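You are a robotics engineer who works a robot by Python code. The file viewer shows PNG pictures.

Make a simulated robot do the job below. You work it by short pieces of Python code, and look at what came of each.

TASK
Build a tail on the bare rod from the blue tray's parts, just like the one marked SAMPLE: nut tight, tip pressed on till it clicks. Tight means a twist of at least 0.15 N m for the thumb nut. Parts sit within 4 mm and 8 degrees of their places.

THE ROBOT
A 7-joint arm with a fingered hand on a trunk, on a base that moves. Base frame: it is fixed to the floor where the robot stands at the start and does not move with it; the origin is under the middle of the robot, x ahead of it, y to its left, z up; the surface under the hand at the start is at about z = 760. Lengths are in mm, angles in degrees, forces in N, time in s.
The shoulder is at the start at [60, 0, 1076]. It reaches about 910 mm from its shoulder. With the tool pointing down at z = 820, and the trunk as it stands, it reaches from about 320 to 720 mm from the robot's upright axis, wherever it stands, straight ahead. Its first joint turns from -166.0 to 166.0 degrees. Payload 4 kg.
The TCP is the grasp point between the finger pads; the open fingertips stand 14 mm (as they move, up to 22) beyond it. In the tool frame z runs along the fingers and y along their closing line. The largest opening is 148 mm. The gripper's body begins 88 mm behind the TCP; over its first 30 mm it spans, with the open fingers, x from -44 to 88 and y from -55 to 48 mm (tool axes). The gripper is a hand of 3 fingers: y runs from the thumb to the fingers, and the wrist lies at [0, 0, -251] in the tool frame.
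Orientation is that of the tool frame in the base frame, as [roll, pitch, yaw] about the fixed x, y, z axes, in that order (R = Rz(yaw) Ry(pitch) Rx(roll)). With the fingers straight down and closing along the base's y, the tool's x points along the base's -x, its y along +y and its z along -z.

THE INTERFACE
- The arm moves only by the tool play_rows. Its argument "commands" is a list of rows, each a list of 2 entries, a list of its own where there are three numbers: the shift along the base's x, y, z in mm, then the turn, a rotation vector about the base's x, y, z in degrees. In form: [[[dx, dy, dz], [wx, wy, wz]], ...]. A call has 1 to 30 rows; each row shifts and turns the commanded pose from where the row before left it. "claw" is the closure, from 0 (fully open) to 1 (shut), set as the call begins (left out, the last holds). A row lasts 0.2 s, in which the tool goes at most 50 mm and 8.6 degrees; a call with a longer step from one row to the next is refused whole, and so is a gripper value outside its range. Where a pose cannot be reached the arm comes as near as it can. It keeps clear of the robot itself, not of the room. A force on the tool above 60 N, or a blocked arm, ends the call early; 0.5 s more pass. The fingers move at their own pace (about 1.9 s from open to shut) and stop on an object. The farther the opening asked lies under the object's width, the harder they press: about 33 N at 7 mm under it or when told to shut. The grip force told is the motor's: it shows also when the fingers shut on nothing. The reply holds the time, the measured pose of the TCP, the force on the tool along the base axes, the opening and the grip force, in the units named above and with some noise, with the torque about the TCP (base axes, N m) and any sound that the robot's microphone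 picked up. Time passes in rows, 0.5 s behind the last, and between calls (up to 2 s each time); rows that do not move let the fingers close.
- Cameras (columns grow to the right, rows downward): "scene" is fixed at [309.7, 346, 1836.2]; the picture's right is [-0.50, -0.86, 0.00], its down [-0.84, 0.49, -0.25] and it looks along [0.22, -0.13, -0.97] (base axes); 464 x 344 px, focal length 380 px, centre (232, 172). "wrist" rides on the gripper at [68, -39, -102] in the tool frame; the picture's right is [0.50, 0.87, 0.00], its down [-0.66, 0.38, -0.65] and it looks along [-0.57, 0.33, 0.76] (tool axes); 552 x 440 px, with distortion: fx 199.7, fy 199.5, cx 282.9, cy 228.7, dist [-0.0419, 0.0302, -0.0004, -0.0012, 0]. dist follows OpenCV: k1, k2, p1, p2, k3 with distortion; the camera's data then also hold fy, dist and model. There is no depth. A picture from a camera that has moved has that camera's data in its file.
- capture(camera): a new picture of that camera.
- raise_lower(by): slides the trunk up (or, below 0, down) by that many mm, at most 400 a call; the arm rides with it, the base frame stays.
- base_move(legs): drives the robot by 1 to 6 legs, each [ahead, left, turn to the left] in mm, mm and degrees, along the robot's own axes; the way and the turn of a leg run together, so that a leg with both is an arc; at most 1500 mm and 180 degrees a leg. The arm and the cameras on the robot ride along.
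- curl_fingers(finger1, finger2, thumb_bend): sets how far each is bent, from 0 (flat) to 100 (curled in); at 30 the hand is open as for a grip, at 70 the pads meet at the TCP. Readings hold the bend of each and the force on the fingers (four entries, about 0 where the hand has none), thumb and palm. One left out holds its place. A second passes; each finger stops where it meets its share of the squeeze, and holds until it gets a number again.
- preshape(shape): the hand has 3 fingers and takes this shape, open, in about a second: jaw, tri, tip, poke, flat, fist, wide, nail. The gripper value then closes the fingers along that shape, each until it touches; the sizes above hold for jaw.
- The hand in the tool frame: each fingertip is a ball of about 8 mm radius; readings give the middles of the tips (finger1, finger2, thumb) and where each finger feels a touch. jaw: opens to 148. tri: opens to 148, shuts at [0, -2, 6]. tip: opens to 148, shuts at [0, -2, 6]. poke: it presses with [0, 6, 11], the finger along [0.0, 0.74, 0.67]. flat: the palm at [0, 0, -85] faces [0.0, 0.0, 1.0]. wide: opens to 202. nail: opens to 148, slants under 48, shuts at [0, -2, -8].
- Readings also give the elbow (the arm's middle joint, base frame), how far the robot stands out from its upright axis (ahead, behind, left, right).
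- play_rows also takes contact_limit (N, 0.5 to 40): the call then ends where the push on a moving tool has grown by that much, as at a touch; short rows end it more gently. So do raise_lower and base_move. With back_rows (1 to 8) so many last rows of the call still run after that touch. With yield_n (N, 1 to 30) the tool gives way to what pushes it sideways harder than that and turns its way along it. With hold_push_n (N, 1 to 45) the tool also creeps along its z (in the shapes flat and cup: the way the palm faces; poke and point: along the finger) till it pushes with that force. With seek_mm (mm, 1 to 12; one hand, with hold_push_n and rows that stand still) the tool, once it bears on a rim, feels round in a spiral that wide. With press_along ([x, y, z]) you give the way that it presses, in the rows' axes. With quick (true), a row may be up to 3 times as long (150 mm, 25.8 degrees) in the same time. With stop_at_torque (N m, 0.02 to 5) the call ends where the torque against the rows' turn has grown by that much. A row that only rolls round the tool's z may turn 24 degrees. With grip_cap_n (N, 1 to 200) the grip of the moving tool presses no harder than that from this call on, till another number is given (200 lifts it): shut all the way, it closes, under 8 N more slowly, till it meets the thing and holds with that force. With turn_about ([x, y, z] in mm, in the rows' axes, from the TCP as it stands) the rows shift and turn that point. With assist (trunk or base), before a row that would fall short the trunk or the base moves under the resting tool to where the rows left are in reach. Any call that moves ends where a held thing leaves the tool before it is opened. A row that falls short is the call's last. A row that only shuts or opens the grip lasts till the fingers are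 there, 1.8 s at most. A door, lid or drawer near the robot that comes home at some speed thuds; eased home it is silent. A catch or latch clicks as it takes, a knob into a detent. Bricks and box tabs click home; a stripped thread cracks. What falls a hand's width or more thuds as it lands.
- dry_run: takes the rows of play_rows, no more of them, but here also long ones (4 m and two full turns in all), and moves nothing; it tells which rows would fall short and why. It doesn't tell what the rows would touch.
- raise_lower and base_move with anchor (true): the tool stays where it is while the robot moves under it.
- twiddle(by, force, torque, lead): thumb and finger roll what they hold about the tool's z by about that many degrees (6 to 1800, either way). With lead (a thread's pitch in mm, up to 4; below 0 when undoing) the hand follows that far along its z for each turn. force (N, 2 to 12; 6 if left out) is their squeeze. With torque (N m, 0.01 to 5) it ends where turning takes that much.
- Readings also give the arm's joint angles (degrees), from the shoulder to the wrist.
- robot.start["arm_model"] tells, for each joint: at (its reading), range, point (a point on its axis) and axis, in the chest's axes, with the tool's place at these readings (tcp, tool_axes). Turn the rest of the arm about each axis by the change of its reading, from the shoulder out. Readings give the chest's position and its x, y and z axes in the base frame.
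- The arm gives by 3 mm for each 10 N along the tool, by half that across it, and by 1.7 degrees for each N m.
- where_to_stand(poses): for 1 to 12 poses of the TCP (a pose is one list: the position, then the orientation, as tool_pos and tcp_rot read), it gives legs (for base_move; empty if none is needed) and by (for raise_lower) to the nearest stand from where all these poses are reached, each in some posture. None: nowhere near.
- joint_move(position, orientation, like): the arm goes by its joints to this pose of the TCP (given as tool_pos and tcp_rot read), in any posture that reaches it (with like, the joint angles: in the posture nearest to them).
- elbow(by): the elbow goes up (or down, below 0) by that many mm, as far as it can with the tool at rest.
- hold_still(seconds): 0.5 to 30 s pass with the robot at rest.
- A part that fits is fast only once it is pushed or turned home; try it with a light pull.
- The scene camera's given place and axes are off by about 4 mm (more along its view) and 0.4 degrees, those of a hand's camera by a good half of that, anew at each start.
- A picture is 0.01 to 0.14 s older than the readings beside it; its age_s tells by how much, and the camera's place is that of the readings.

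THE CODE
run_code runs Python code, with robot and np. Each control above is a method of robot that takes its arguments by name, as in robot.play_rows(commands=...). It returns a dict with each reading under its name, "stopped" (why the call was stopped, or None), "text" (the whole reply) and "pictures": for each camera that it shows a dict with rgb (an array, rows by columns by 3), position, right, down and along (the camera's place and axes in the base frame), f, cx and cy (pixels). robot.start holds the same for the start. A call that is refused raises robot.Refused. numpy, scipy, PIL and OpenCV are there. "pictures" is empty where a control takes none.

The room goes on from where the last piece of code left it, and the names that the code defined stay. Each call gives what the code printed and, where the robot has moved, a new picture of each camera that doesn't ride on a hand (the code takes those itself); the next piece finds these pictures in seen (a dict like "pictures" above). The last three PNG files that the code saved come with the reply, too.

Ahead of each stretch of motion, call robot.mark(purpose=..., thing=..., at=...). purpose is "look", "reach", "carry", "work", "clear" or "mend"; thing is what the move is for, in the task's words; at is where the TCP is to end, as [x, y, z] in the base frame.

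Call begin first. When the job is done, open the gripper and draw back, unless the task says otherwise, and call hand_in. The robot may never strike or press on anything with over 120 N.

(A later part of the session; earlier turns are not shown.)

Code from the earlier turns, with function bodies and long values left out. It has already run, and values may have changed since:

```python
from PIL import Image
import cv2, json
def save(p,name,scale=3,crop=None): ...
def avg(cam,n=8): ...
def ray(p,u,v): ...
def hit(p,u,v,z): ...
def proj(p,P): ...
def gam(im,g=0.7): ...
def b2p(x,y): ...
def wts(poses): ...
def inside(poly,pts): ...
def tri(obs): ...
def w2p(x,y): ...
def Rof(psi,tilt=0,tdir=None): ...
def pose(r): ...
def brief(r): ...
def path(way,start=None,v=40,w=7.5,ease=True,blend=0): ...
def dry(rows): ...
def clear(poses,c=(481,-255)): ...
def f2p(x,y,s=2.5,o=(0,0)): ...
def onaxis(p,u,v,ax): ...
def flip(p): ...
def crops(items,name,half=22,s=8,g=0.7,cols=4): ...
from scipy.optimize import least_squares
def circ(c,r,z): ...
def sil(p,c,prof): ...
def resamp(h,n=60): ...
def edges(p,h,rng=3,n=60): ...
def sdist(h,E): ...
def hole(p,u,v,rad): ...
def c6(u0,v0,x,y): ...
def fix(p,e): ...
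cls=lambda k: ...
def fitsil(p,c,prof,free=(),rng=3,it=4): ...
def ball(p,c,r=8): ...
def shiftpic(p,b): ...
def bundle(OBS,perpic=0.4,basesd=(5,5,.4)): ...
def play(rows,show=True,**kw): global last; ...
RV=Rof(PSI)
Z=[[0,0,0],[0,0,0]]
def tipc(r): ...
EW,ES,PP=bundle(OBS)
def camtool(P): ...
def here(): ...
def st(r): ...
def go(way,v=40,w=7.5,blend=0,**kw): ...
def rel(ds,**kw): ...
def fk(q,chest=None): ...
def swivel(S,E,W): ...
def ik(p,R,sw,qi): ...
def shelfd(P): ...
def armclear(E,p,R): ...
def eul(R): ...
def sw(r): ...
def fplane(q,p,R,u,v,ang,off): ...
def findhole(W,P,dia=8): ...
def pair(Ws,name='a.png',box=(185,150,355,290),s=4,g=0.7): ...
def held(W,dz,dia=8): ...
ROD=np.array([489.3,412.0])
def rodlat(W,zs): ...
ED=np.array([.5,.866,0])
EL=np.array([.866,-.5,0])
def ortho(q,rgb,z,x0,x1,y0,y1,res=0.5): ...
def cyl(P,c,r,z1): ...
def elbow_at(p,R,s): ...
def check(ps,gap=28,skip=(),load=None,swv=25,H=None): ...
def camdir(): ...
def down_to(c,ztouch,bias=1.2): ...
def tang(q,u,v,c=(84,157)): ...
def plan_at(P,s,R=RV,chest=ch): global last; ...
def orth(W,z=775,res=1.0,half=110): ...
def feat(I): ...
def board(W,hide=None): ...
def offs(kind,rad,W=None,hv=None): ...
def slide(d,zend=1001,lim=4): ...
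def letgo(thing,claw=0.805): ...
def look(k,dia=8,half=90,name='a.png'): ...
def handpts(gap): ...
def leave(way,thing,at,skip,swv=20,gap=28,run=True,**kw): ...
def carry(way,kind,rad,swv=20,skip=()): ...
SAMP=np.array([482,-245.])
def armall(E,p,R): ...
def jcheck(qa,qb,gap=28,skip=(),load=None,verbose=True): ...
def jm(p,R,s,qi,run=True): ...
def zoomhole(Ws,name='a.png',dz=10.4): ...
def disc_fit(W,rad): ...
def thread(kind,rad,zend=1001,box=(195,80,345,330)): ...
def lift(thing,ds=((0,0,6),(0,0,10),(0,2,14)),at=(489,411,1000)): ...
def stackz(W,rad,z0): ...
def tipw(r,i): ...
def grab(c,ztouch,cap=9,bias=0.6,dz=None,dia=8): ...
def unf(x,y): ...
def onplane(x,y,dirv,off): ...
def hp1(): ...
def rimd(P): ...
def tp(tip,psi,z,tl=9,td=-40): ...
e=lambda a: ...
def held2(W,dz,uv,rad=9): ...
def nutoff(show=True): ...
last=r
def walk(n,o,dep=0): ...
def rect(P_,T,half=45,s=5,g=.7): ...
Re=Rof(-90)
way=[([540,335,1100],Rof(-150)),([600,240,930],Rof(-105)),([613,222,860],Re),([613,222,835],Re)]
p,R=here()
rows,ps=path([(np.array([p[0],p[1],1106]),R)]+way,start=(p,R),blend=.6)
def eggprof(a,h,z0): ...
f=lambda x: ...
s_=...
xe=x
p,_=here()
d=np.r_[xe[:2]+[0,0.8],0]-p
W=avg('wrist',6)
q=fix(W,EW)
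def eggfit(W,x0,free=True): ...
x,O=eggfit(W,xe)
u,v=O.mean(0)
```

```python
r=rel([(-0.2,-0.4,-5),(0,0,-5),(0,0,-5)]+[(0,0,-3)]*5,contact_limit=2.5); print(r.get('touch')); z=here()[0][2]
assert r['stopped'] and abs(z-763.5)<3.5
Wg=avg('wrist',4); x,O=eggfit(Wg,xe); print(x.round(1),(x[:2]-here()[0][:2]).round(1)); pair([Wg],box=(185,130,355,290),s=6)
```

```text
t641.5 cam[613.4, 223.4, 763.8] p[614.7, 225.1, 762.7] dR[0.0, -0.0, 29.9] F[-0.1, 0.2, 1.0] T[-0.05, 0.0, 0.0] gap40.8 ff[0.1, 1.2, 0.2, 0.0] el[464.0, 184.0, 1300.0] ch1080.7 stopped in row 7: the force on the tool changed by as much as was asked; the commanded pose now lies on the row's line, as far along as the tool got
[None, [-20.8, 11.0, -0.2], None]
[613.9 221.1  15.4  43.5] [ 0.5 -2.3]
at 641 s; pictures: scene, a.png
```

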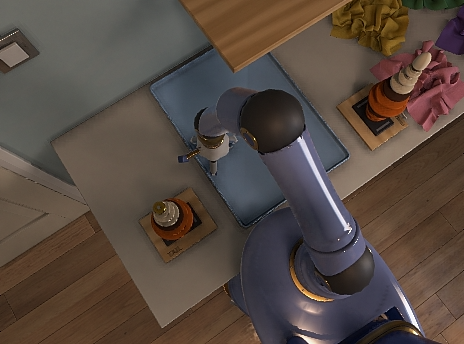

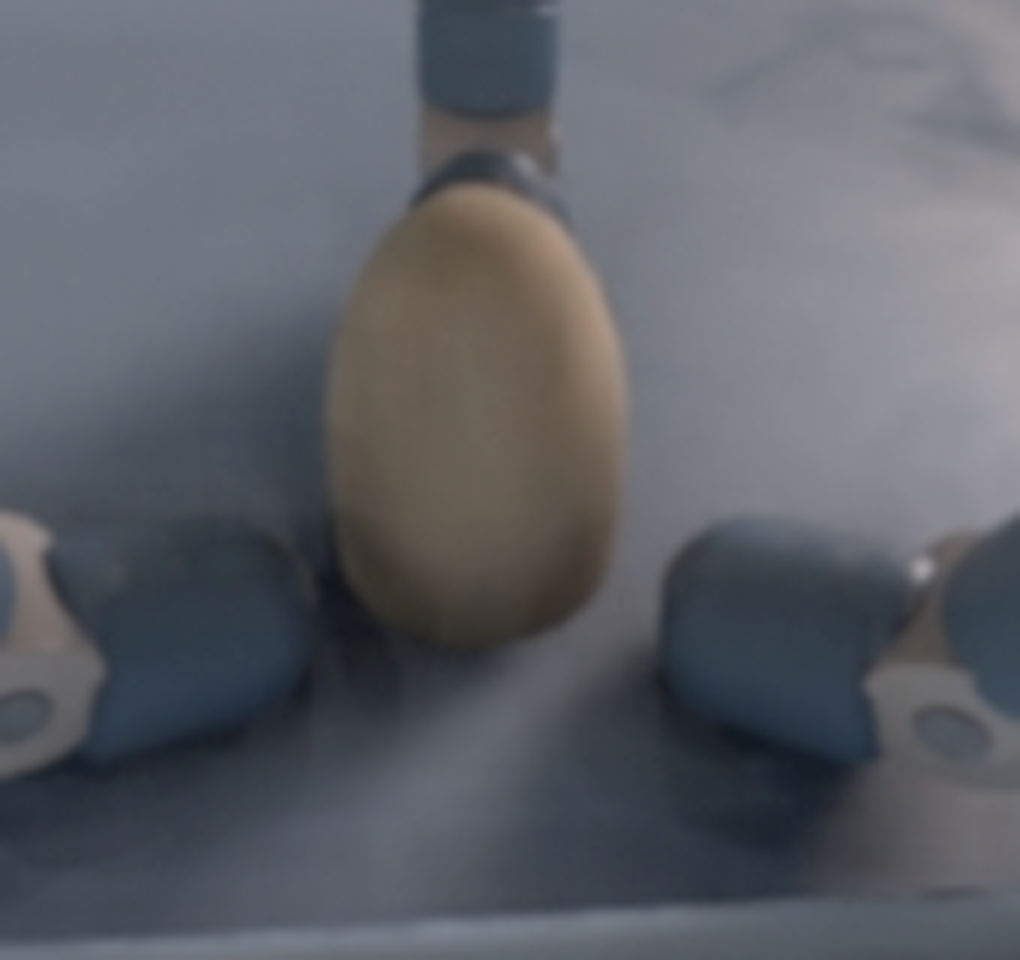

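```python
r=play([Z,Z],claw=1.0,grip_cap_n=9,hold_push_n=2); print(tipc(r),r.get('touch')); Te0=tipc(r)[0]
We2=avg('wrist',10); x,O=eggfit(We2,x); print(x.round(1),(x[:2]-here()[0][:2]).round(1)); pair([Wg,We2],box=(185,130,355,290),s=5)
```

```text
t643.4 cam[615.9, 224.2, 763.0] p[613.9, 224.2, 763.1] dR[0.2, -0.2, 30.0] F[0.0, -0.6, 1.6] T[0.0, -0.02, 0.01] gap26.7 ff[7.6, 8.3, 6.8, 0.1] el[464.0, 184.0, 1300.0] ch1080.7 mean force: [0.07, 0.05, 2.22]
(array([-0.50051173, -0.38492924, -8.7       ]), np.float64(20.52117541458632)) [[12.7, 6.9, -7.4], [-14.1, 6.3, -7.7], [-1.1, -16.1, -8.1]]
[614.4 221.1  16.7  41.9] [-1.4 -3.1]
at 643 s; pictures: scene, a.png
```

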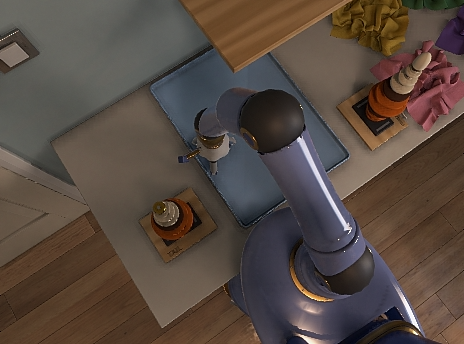

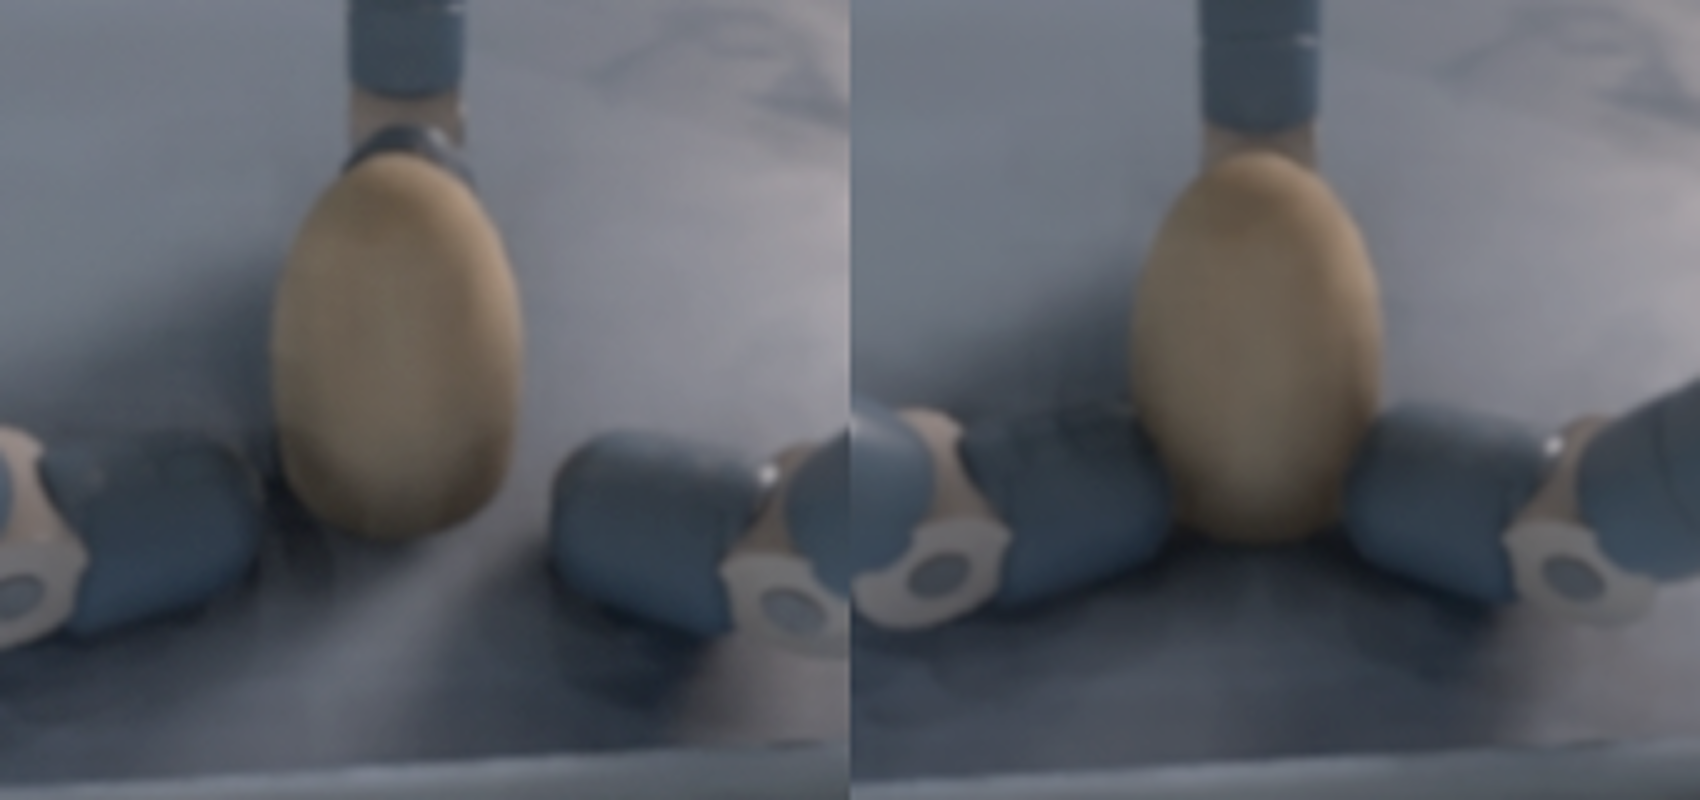

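```python
lift('tip',ds=((0,0,6),(0,0,10),(-1,1,16)),at=(489,411,1062))
r=carry([([600,232,860],Rof(-95)),([530,330,1108],Rof(-116))],'sp',16,swv=0,skip=('egg',)); print(sw(r),tipc(r),r['touch'])
We3=avg('wrist',10); pair([We2,We3],box=(205,140,335,300),s=6)
hve=-1.5*EL-1.7*ED; d,_,_=offs('sp',16,We3,hve)
```

```text
t644.5 cam[611.1, 226.3, 794.5] p[610.7, 225.9, 794.0] dR[0.2, -0.0, 29.9] F[0.9, -0.5, -0.7] T[0.04, -0.04, 0.01] gap26.9 ff[6.9, 7.4, 6.2, 0.0] el[442.0, 184.0, 1323.0] ch1080.7 
13 {'rod': 12}
t647.5 cam[488.6, 411.0, 1085.4] p[490.4, 412.4, 1084.9] dR[-0.1, 0.0, 0.0] F[-0.2, -0.1, 0.6] T[0.0, -0.03, 0.01] gap26.5 ff[8.9, 9.0, 8.3, 0.0] el[260.0, 196.0, 1411.0] ch1080.7 
-2 (array([-0.33163163, -0.66801899, -8.6       ]), np.float64(20.23469879499967)) [[13.1, 7.6, -8.8], [-13.2, 6.4, -8.6], [-1.1, -14.9, -9.1]]
  hole off the rod: side -0.2 depth -0.5 (z 1085.4)
at 647 s; pictures: scene, a.png
```

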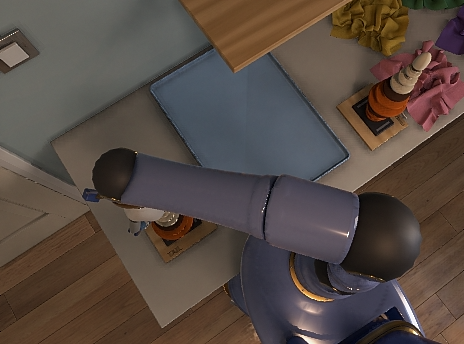

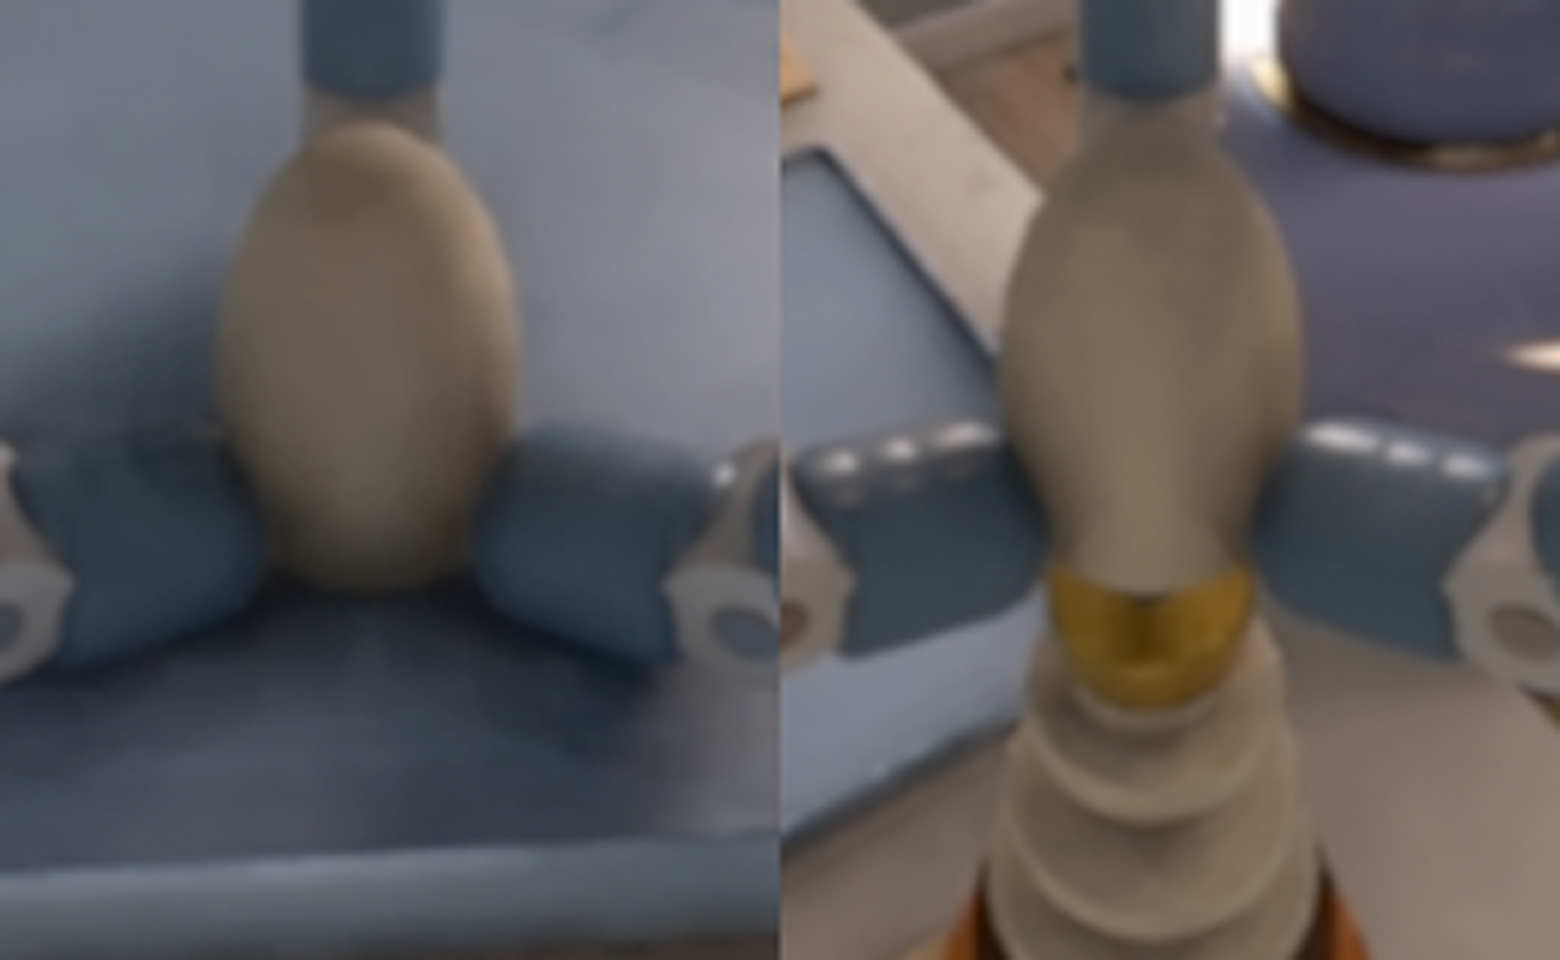

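```python
q=fix(We3,EW); p,_=camtool(We3)
u,v=551-(205+372/6-.5),439-(140+350/6-.5); le=(hit(q,u,v,p[2]+22)-p)@EL; print('egg lateral',le)
hve=le*EL-1.7*ED; d,_,_=offs('sp',16,We3,hve)
r=rel([(d[0],d[1],-3),(0,0,-4)]); d,_,W=offs('sp',16,hv=hve)
r=rel([(d[0],d[1],-2)]+[(0,0,-2)]*10,contact_limit=3,yield_n=1.5); print([l for l in r['text'].split('\n') if 'sound' in l or 'heard' in l or 'click' in l])
d,_,We4=offs('sp',16,hv=hve); pair([W,We4],box=(205,140,335,300),s=6)
```

```text
egg lateral -1.6124437602540331
  hole off the rod: side -0.3 depth -0.5 (z 1085.4)
t648.1 cam[491.5, 410.9, 1077.6] p[491.7, 411.8, 1077.1] dR[-0.0, 0.0, -0.0] F[0.3, 0.2, 0.7] T[-0.02, 0.0, 0.07] gap26.7 ff[8.1, 9.7, 8.7, 0.1] el[263.0, 197.0, 1413.0] ch1080.7 
  hole off the rod: side 0.9 depth -0.5 (z 1077.6)
t649.7 cam[490.5, 410.6, 1070.3] p[490.2, 412.1, 1070.8] dR[0.0, -0.1, 0.0] F[0.2, -0.8, -0.5] T[-0.01, -0.02, 0.0] gap26.7 ff[9.1, 12.0, 8.2, 0.0] el[262.0, 197.0, 1411.0] ch1080.7 stopped in row 6: the force on the tool changed by as much as was asked; the commanded pose now lies on the row's line, as far along as the tool got
[]
  hole off the rod: side -0.6 depth -1.0 (z 1070.3)
at 650 s; pictures: scene, a.png
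```

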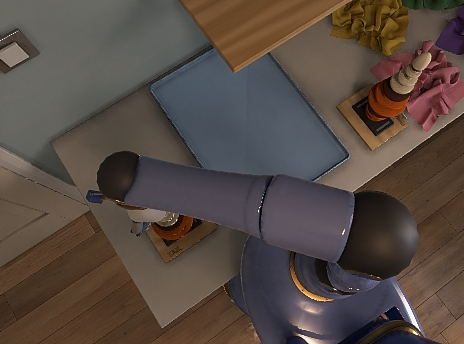

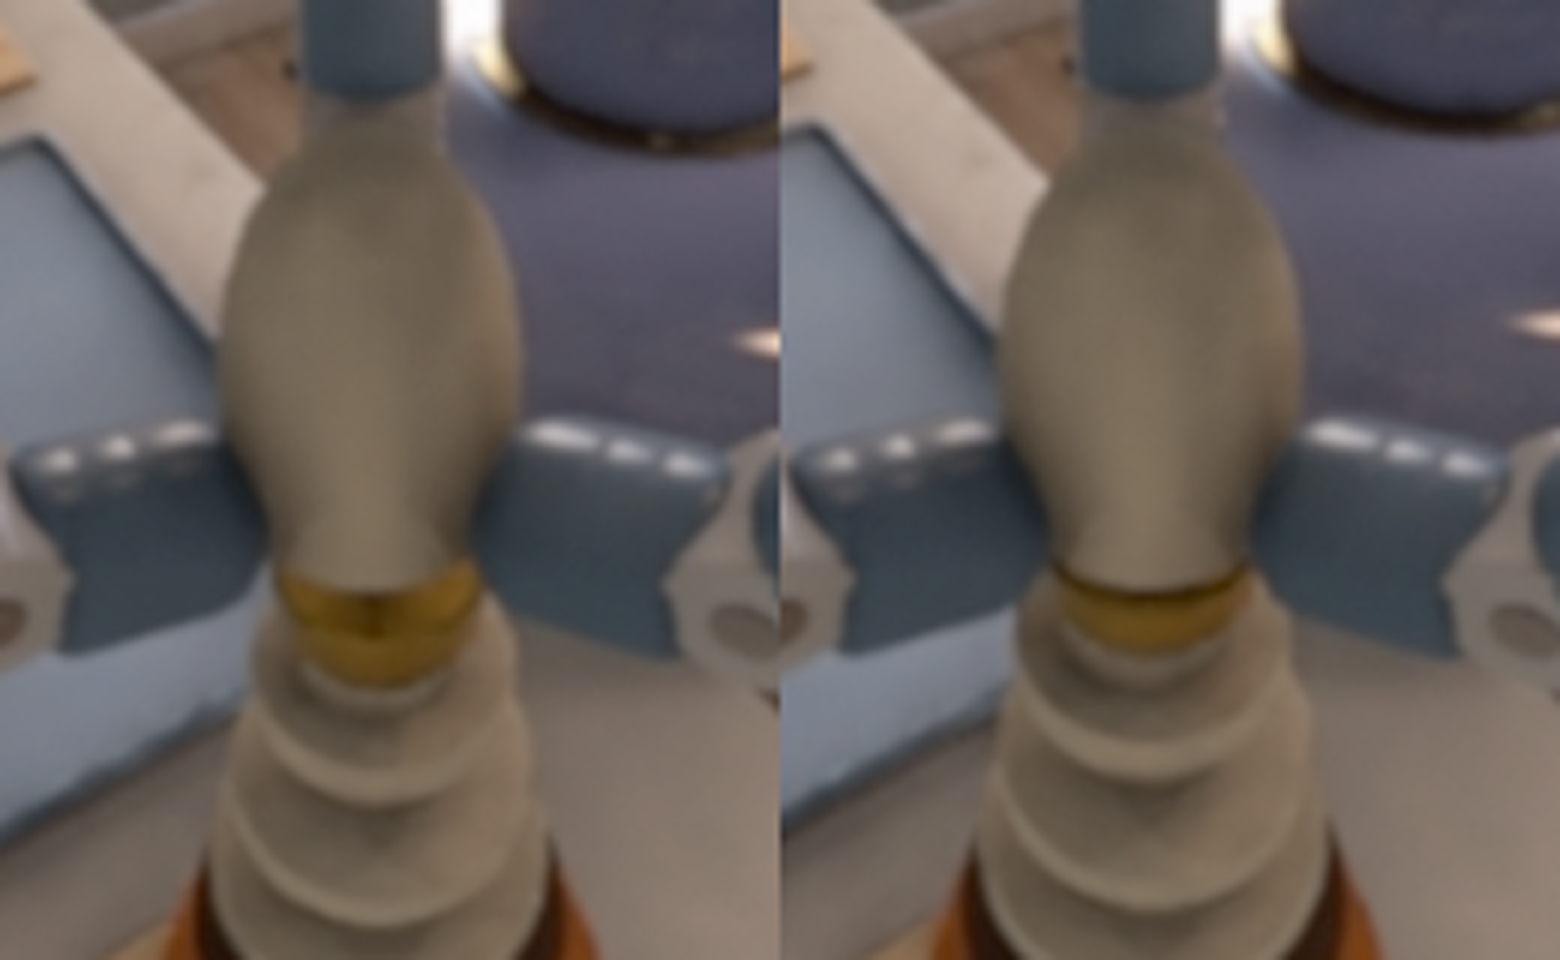

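```python
robot.mark(purpose='work',thing='tip (press it on till it clicks)',at=[490,411,1062])
r=play([[[d[0]/2,d[1]/2,0],[0,0,0]]]*2+[Z]*3,hold_push_n=5,grip_cap_n=22); print([l for l in r['text'].split('\n') if 'sound' in l or 'heard' in l or 'click' in l]); print(tipc(r))
d,_,We5=offs('sp',16,hv=hve); pair([We4,We5],box=(205,140,335,300),s=6)
```

```text
t650.9 cam[491.1, 411.2, 1067.1] p[491.0, 412.7, 1069.2] dR[0.1, -0.2, 0.0] F[-0.8, -2.1, 5.0] T[0.01, 0.02, -0.01] gap26.6 ff[16.8, 20.3, 16.7, 0.1] el[268.0, 199.0, 1412.0] ch1080.7 mean force: [-1.25, -3.52, 3.94]
[]
(array([-0.0805668 , -0.35101215, -9.86666667]), np.float64(19.749348990694084))
  hole off the rod: side -0.3 depth -0.9 (z 1067.1)
at 651 s; pictures: scene, a.png
```

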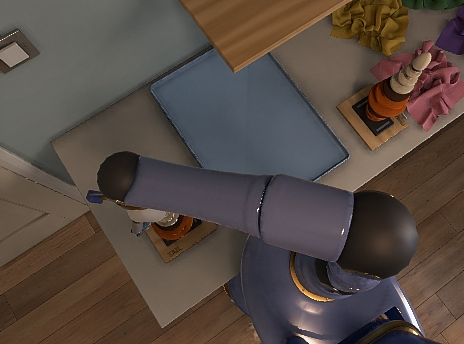

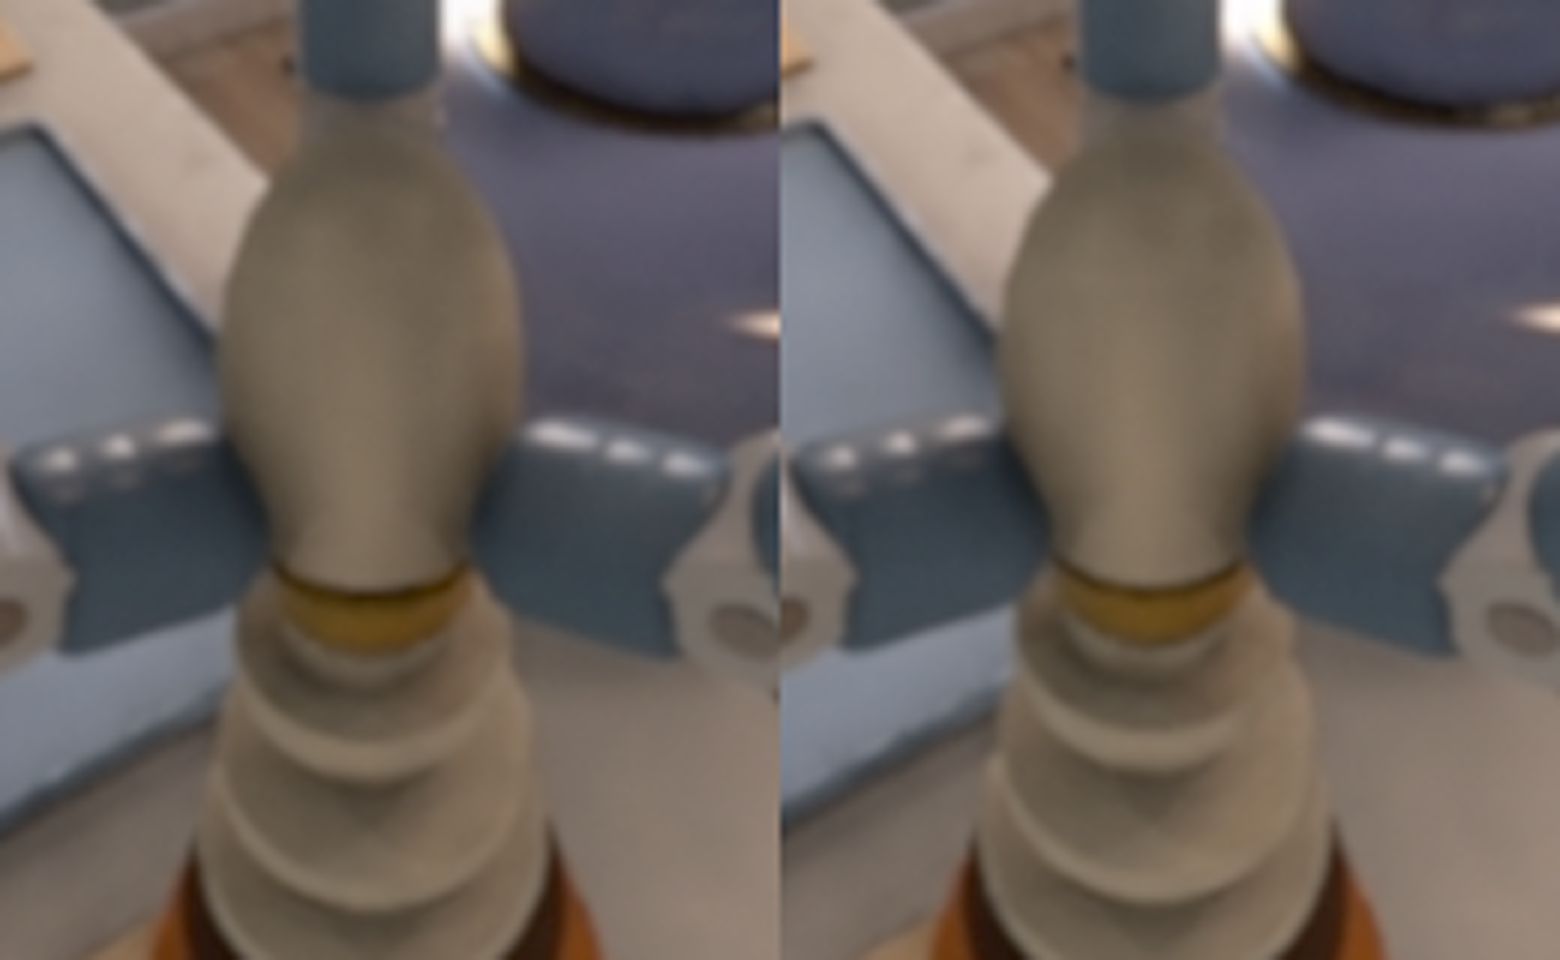

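```python
r=rel([(-0.3,-0.8,-1)]+[(0,0,-1.2)]*15,contact_limit=22,yield_n=2.5,grip_cap_n=30); print(r['text'])
d,_,We6=offs('sp',16,hv=hve); pair([We5,We6],box=(205,140,335,300),s=6)
```

```text
t654.8 cam[491.2, 412.3, 1060.9] p[490.3, 411.8, 1060.0] dR[0.6, -0.5, 0.1] F[-4.8, -2.2, 5.8] T[0.02, 0.03, 0.0] gap27.6 ff[25.0, 28.8, 26.6, 0.1] el[266.0, 197.0, 1411.0] ch1080.3 heard: snap | stopped in row 16: the force on the tool changed by as much as was asked; the commanded pose now lies on the row's line, as far along as the tool got
t: 654.8
tool_pos: [490.3, 411.8, 1060.0]
tcp_rot: [-179.7, -0.6, 30.0]
ft_force: [-4.8, -2.2, 5.8]
wrist_torque: [0.02, 0.03, 0.0]
finger_gap: 27.6
gripper_force: 29.8
shape: nail
bend: [71.0, 71.0, 56.0]
finger forces: [25.0, 28.8, 0.0, 0.1, 26.6, 0.1]
fingertips: [[16.2, 9.6, -10.5], [-16.5, 9.8, -11.0], [-0.5, -19.5, -11.8]]
touch: [[11.7, 7.4, -11.1], [-13.6, 7.0, -11.1], [-1.1, -14.8, -10.9]]
joint angles: [-29.1, 6.0, 14.1, 108.6, -1.5, 65.0, 103.6]
elbow: [265.7, 197.0, 1410.8]
joints allow a turn about the tool's z of: [70.0, -280.0]
trunk travel left (down, up): [-516.0, 74.0]
robot x, y, heading: [145.7, 156.1, 0.1]
stands out: [414.0, 323.0, 352.0, 295.0]
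chest position: [147.7, 154.9, 1080.3]
chest axes: [[1.0, -0.0007, 0.0007], [0.0007, 1.0, 0.0003], [-0.0007, -0.0003, 1.0]]
heard: snap
stopped in row 16: the force on the tool changed by as much as was asked; the commanded pose now lies on the row's line, as far along as the tool got
  hole off the rod: side -0.2 depth -0.7 (z 1060.9)
at 655 s; pictures: scene, a.png
```

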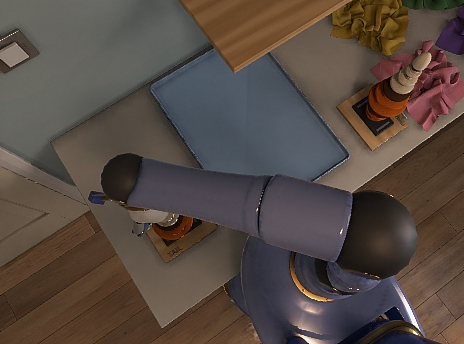

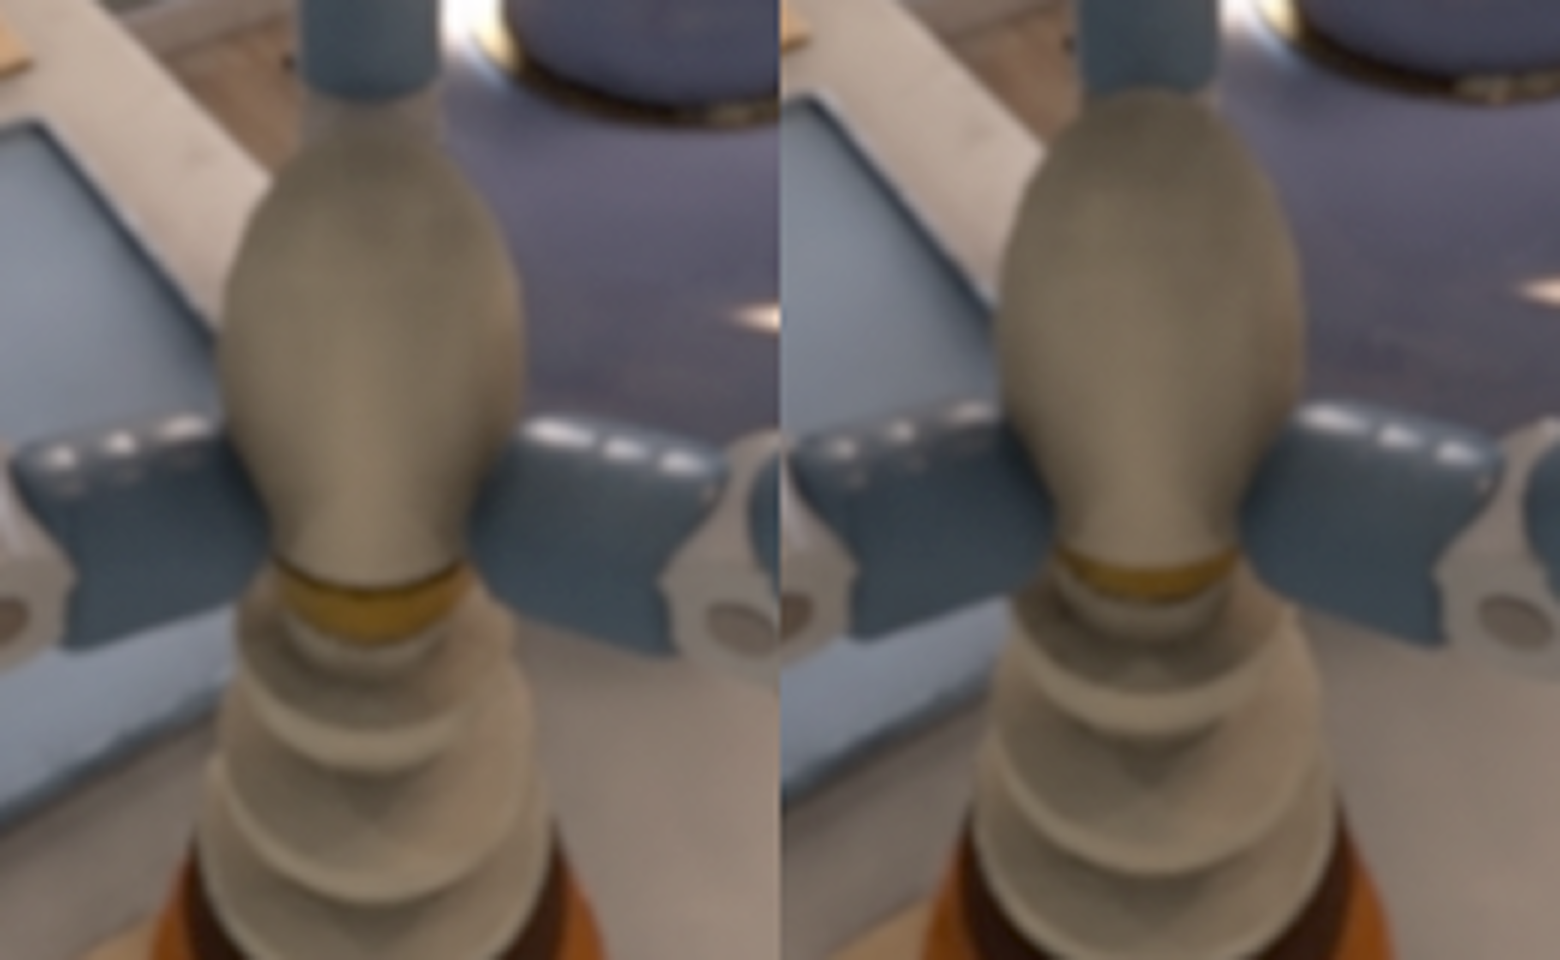

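```python
r=play([Z]*7,hold_push_n=4,press_along=[0,0,1]); print([l for l in r['text'].split('\n') if 'heard' in l])
We7=avg('wrist',8); print(here()[0]); pair([We6,We7],box=(205,140,335,300),s=6)
```

```text
t656.4 cam[491.7, 412.3, 1061.9] p[491.2, 413.0, 1062.3] dR[0.3, -0.3, 0.1] F[-2.5, -2.8, -5.3] T[0.06, -0.01, -0.06] gap25.6 ff[27.3, 26.9, 26.1, 0.1] el[262.0, 195.0, 1411.0] ch1080.1 mean force: [-3.26, -2.75, -3.07]
[]
[ 491.70258449  412.32820808 1061.87079248]
at 656 s; pictures: scene, a.png
```

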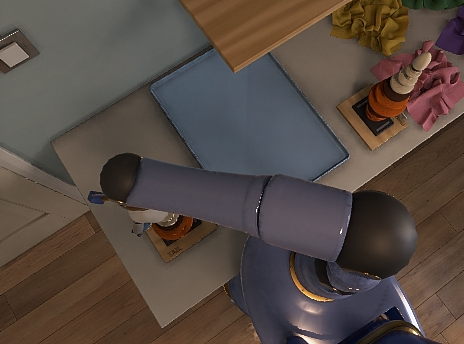

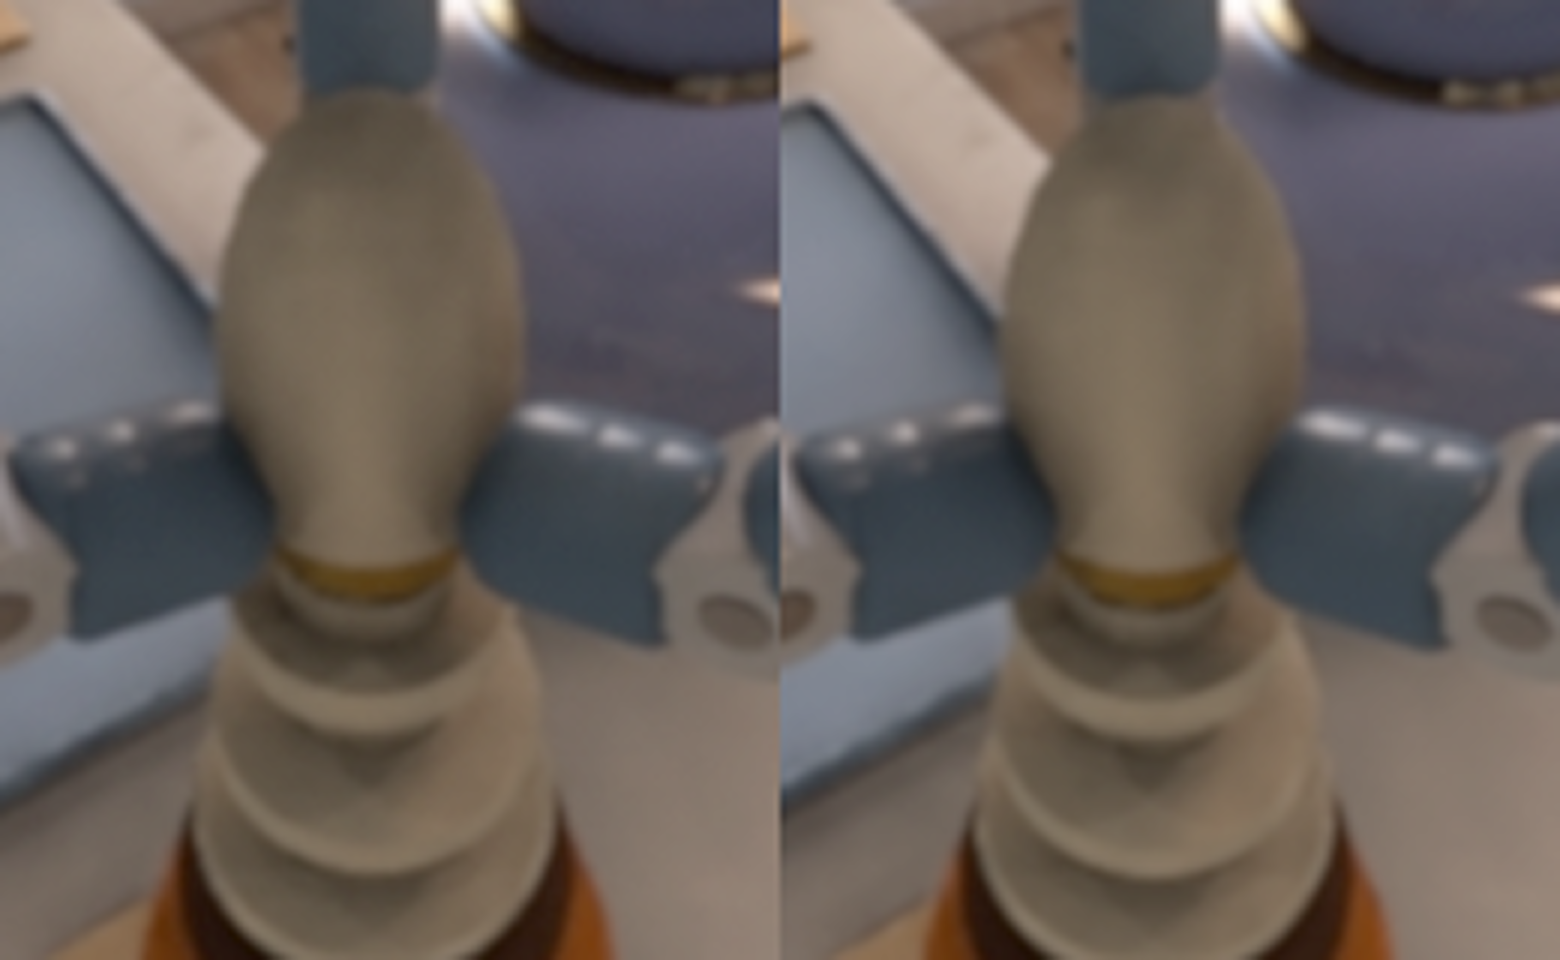

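```python
p,R=here(); robot.mark(purpose='clear',thing='tip',at=[590,500,1175])
r=play([Z],claw=0.68,grip_cap_n=200); assert r['finger_gap']>42
rows,ps=path([([p[0],p[1],1140],RV),([590,500,1175],RV)],start=here(),blend=.5); dry(rows)
r=play(rows,claw=0.3); print(r['fingertips'])
W=avg('wrist',10); Image.fromarray(cv2.resize(gam(flip(W),.7),None,fx=2,fy=2,interpolation=cv2.INTER_CUBIC)).save('w.png')
Image.fromarray(rect(W,[489.3,412,990],half=130,s=4)).save('a.png'); Wfin=W
```

```text
t658.0 cam[491.6, 412.7, 1061.6] p[491.1, 413.3, 1062.0] dR[0.3, -0.4, 0.1] F[-0.4, -0.1, 0.7] T[-0.01, 0.03, 0.01] gap49.0 ff[0.0, 0.0, 0.0, 0.0] el[262.0, 195.0, 1411.0] ch1080.2 mean force: [-0.25, -0.61, 0.63]
DRY every row is in reach
fingertips at the last pose, as now bent (base frame): [[621.0, 500.0, 1185.0], [574.0, 472.0, 1185.0], [574.0, 527.0, 1184.0]]
t659.9 cam[588.1, 497.6, 1176.1] p[587.7, 498.1, 1176.4] dR[-0.1, -0.1, 0.1] F[-0.2, 0.3, -0.4] T[-0.01, -0.01, -0.01] gap100.2 ff[0.0, 0.0, 0.0, 0.0] el[366.0, 272.0, 1354.0] ch1080.2 
[[50.7, 29.4, 5.9], [-52.2, 29.1, 5.7], [-0.2, -59.5, 6.1]]
at 660 s; pictures: scene, w.png, a.png
```

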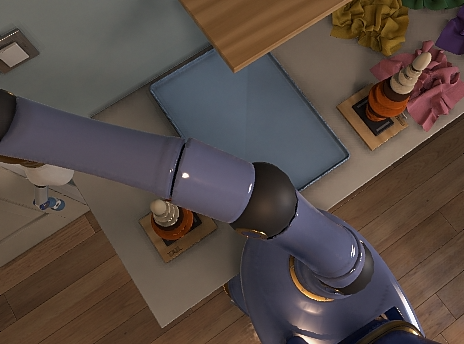

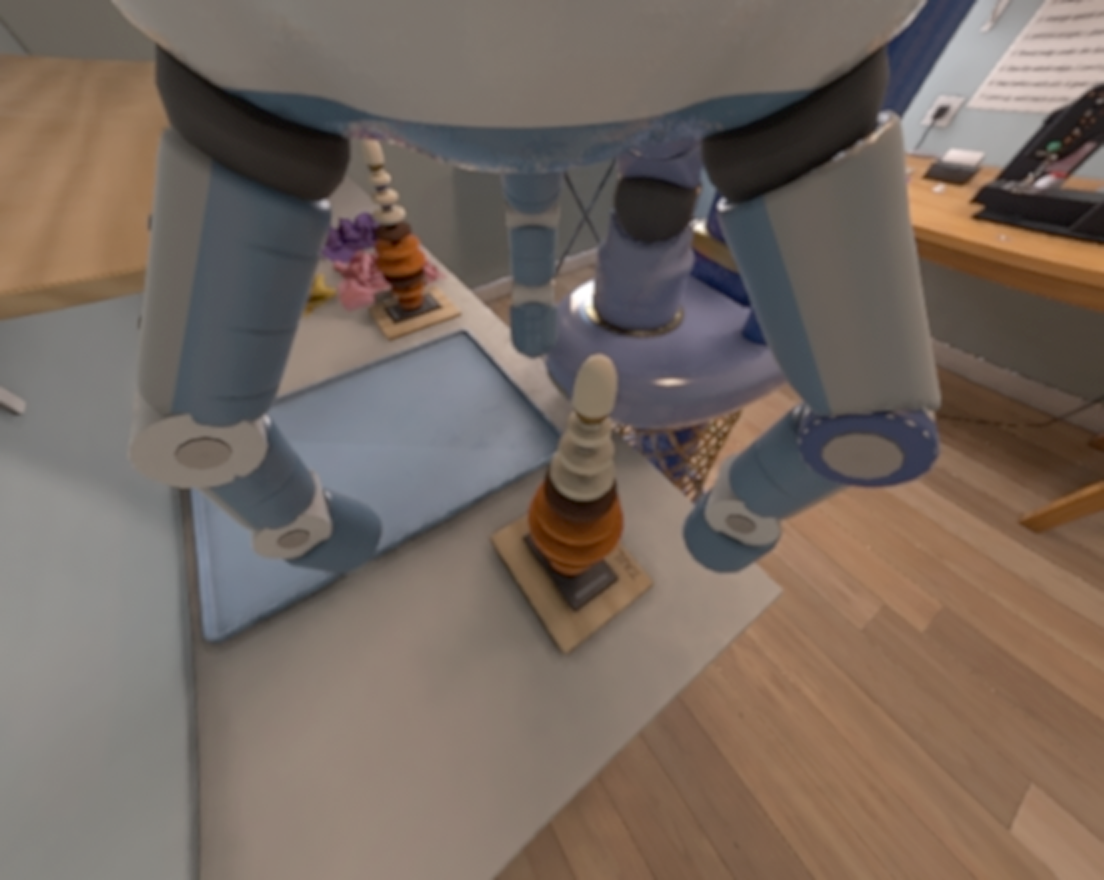

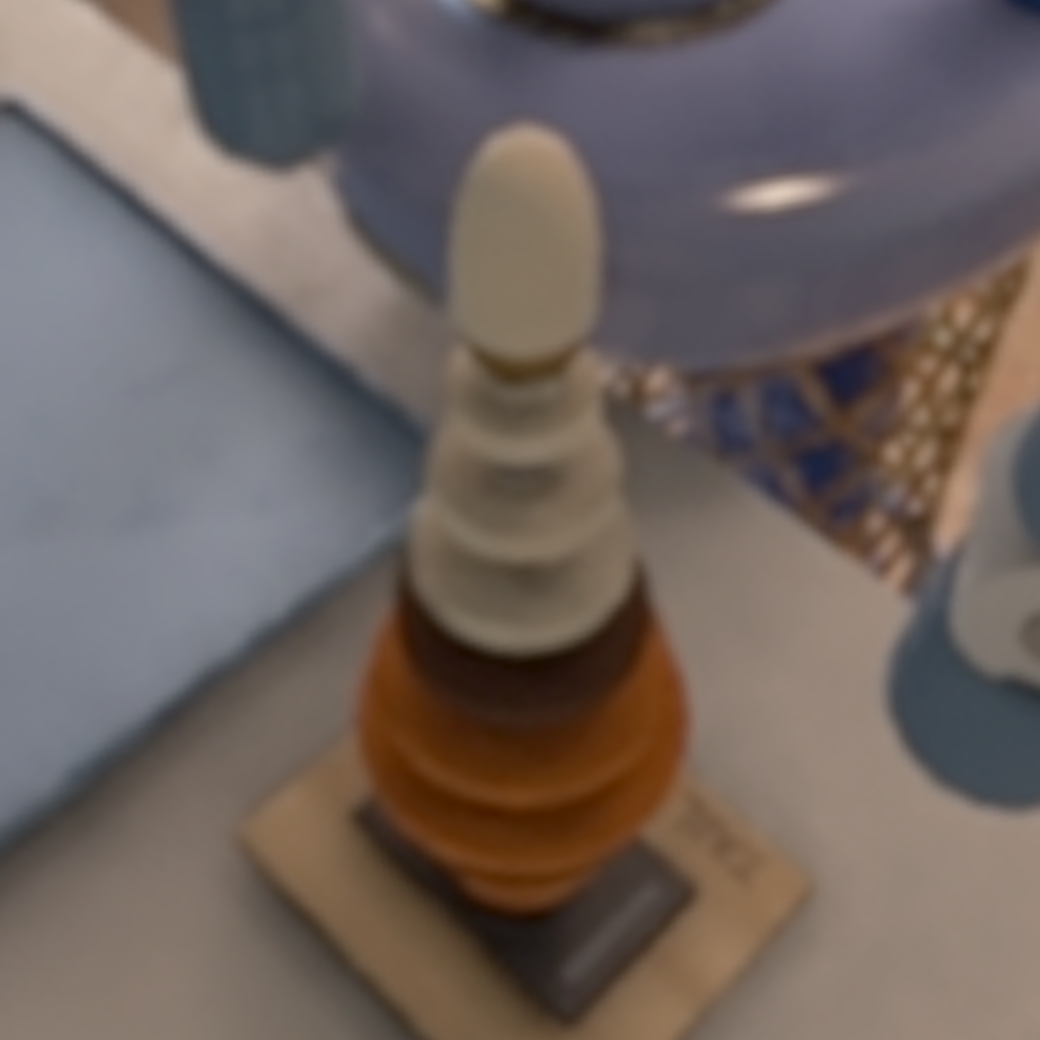

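```python
q=fix(Wfin,EW); f=lambda x:sil(q,ROD+x[0]*EL[:2],eggprof(x[2],43.5,x[1])); x=np.array([0,1066,15.3])
for rng in(3,1.5):
    E_=edges(Wfin,f(x),rng,90); x=least_squares(lambda x:sdist(f(x),E_),x,loss='cauchy',f_scale=.3).x
print('mine: side, base z, r',x.round(1))
S=avg('scene',10); qs=fix(S,ES); g=lambda y:sil(qs,SAMP+y[0]*np.array([1.,0.26]),eggprof(y[2],43.5,y[1])); y=np.array([0,1066,15.3])
for rng in(3,1.5):
    E_=edges(S,g(y),rng,90); y=least_squares(lambda y:sdist(g(y),E_),y,loss='cauchy',f_scale=.3).x
print('sample: side, base z, r',y.round(1))
S0=robot.start['pictures']['scene']; Image.fromarray(cv2.resize(np.hstack([gam(S0['rgb'],.7),gam(S['rgb'],.7)]),None,fx=2,fy=2,interpolation=cv2.INTER_CUBIC)).save('s.png')
crops([(Wfin,*f(x).mean(0),f(x)),(S,*g(y).mean(0),g(y))],'a.png',half=28,s=10,cols=2)
```

```text
mine: side, base z, r [-1.0000e+00  1.0674e+03  1.5900e+01]
sample: side, base z, r [  -3.3 1063.4   15.7]
at 660 s; pictures: s.png, a.png
```

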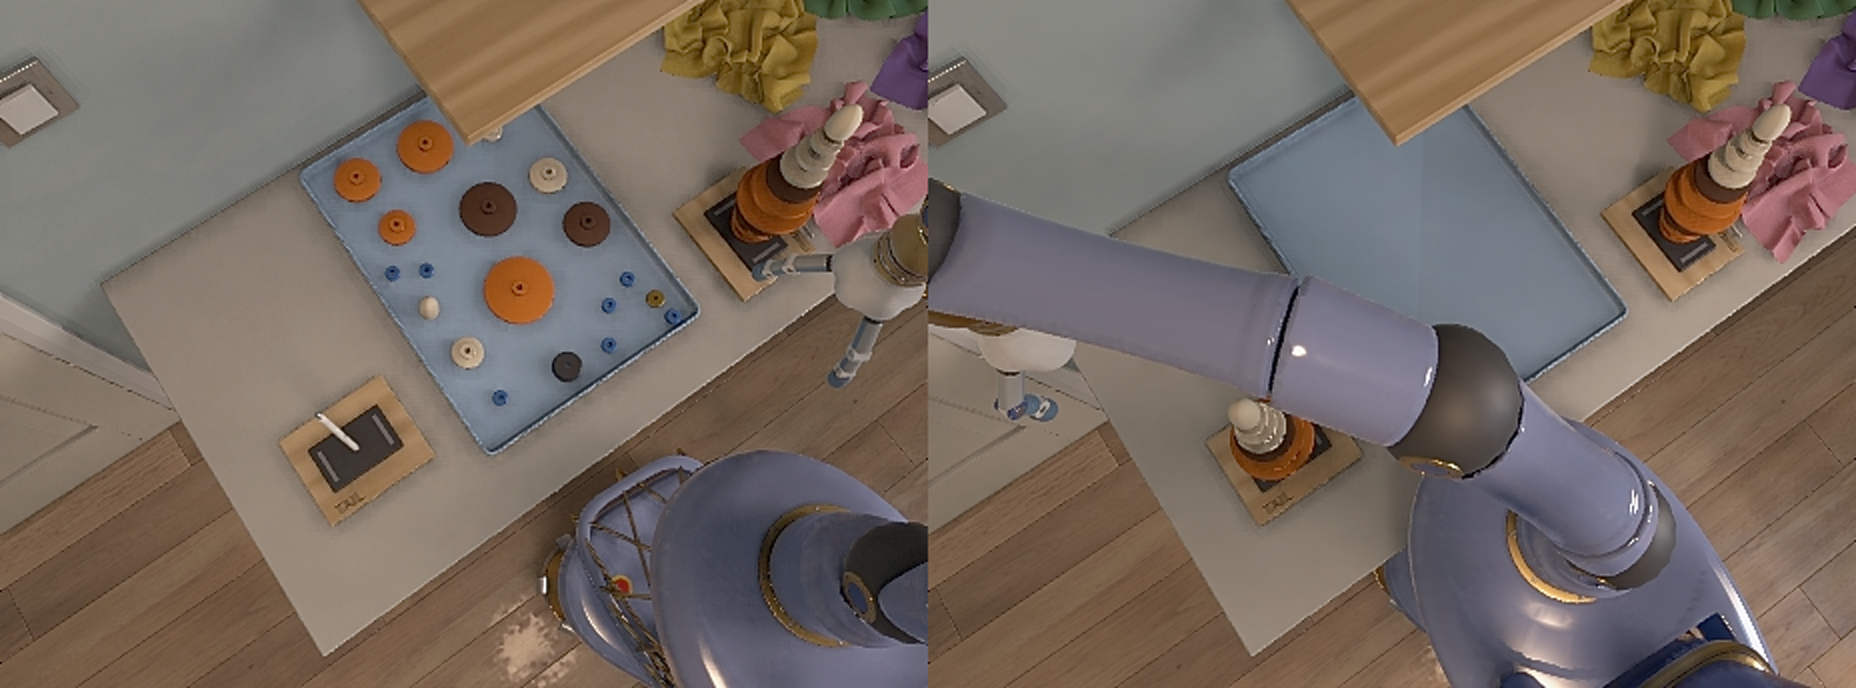

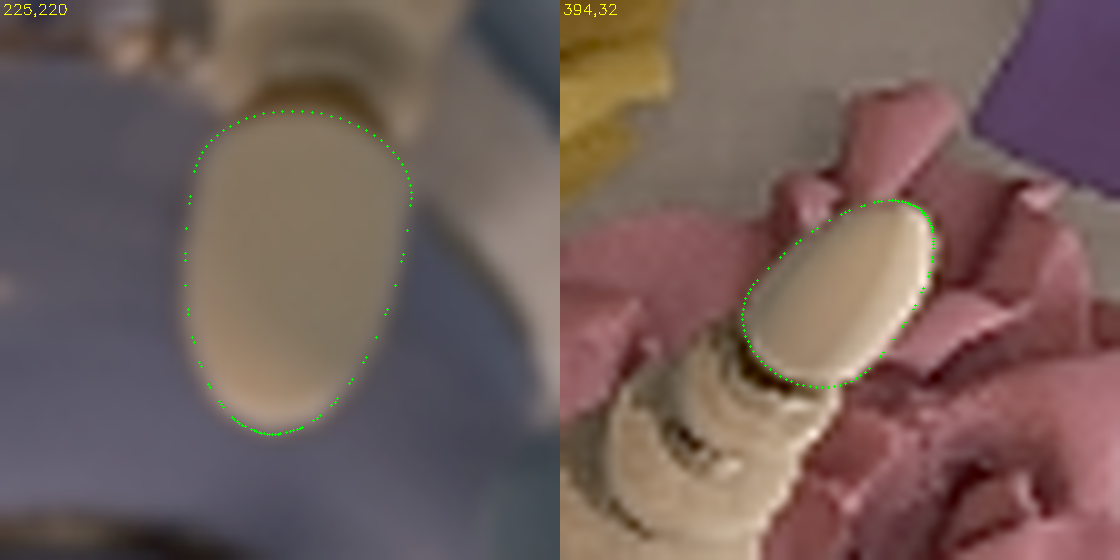

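Request:
hand_in()

```text
Handed in.
```

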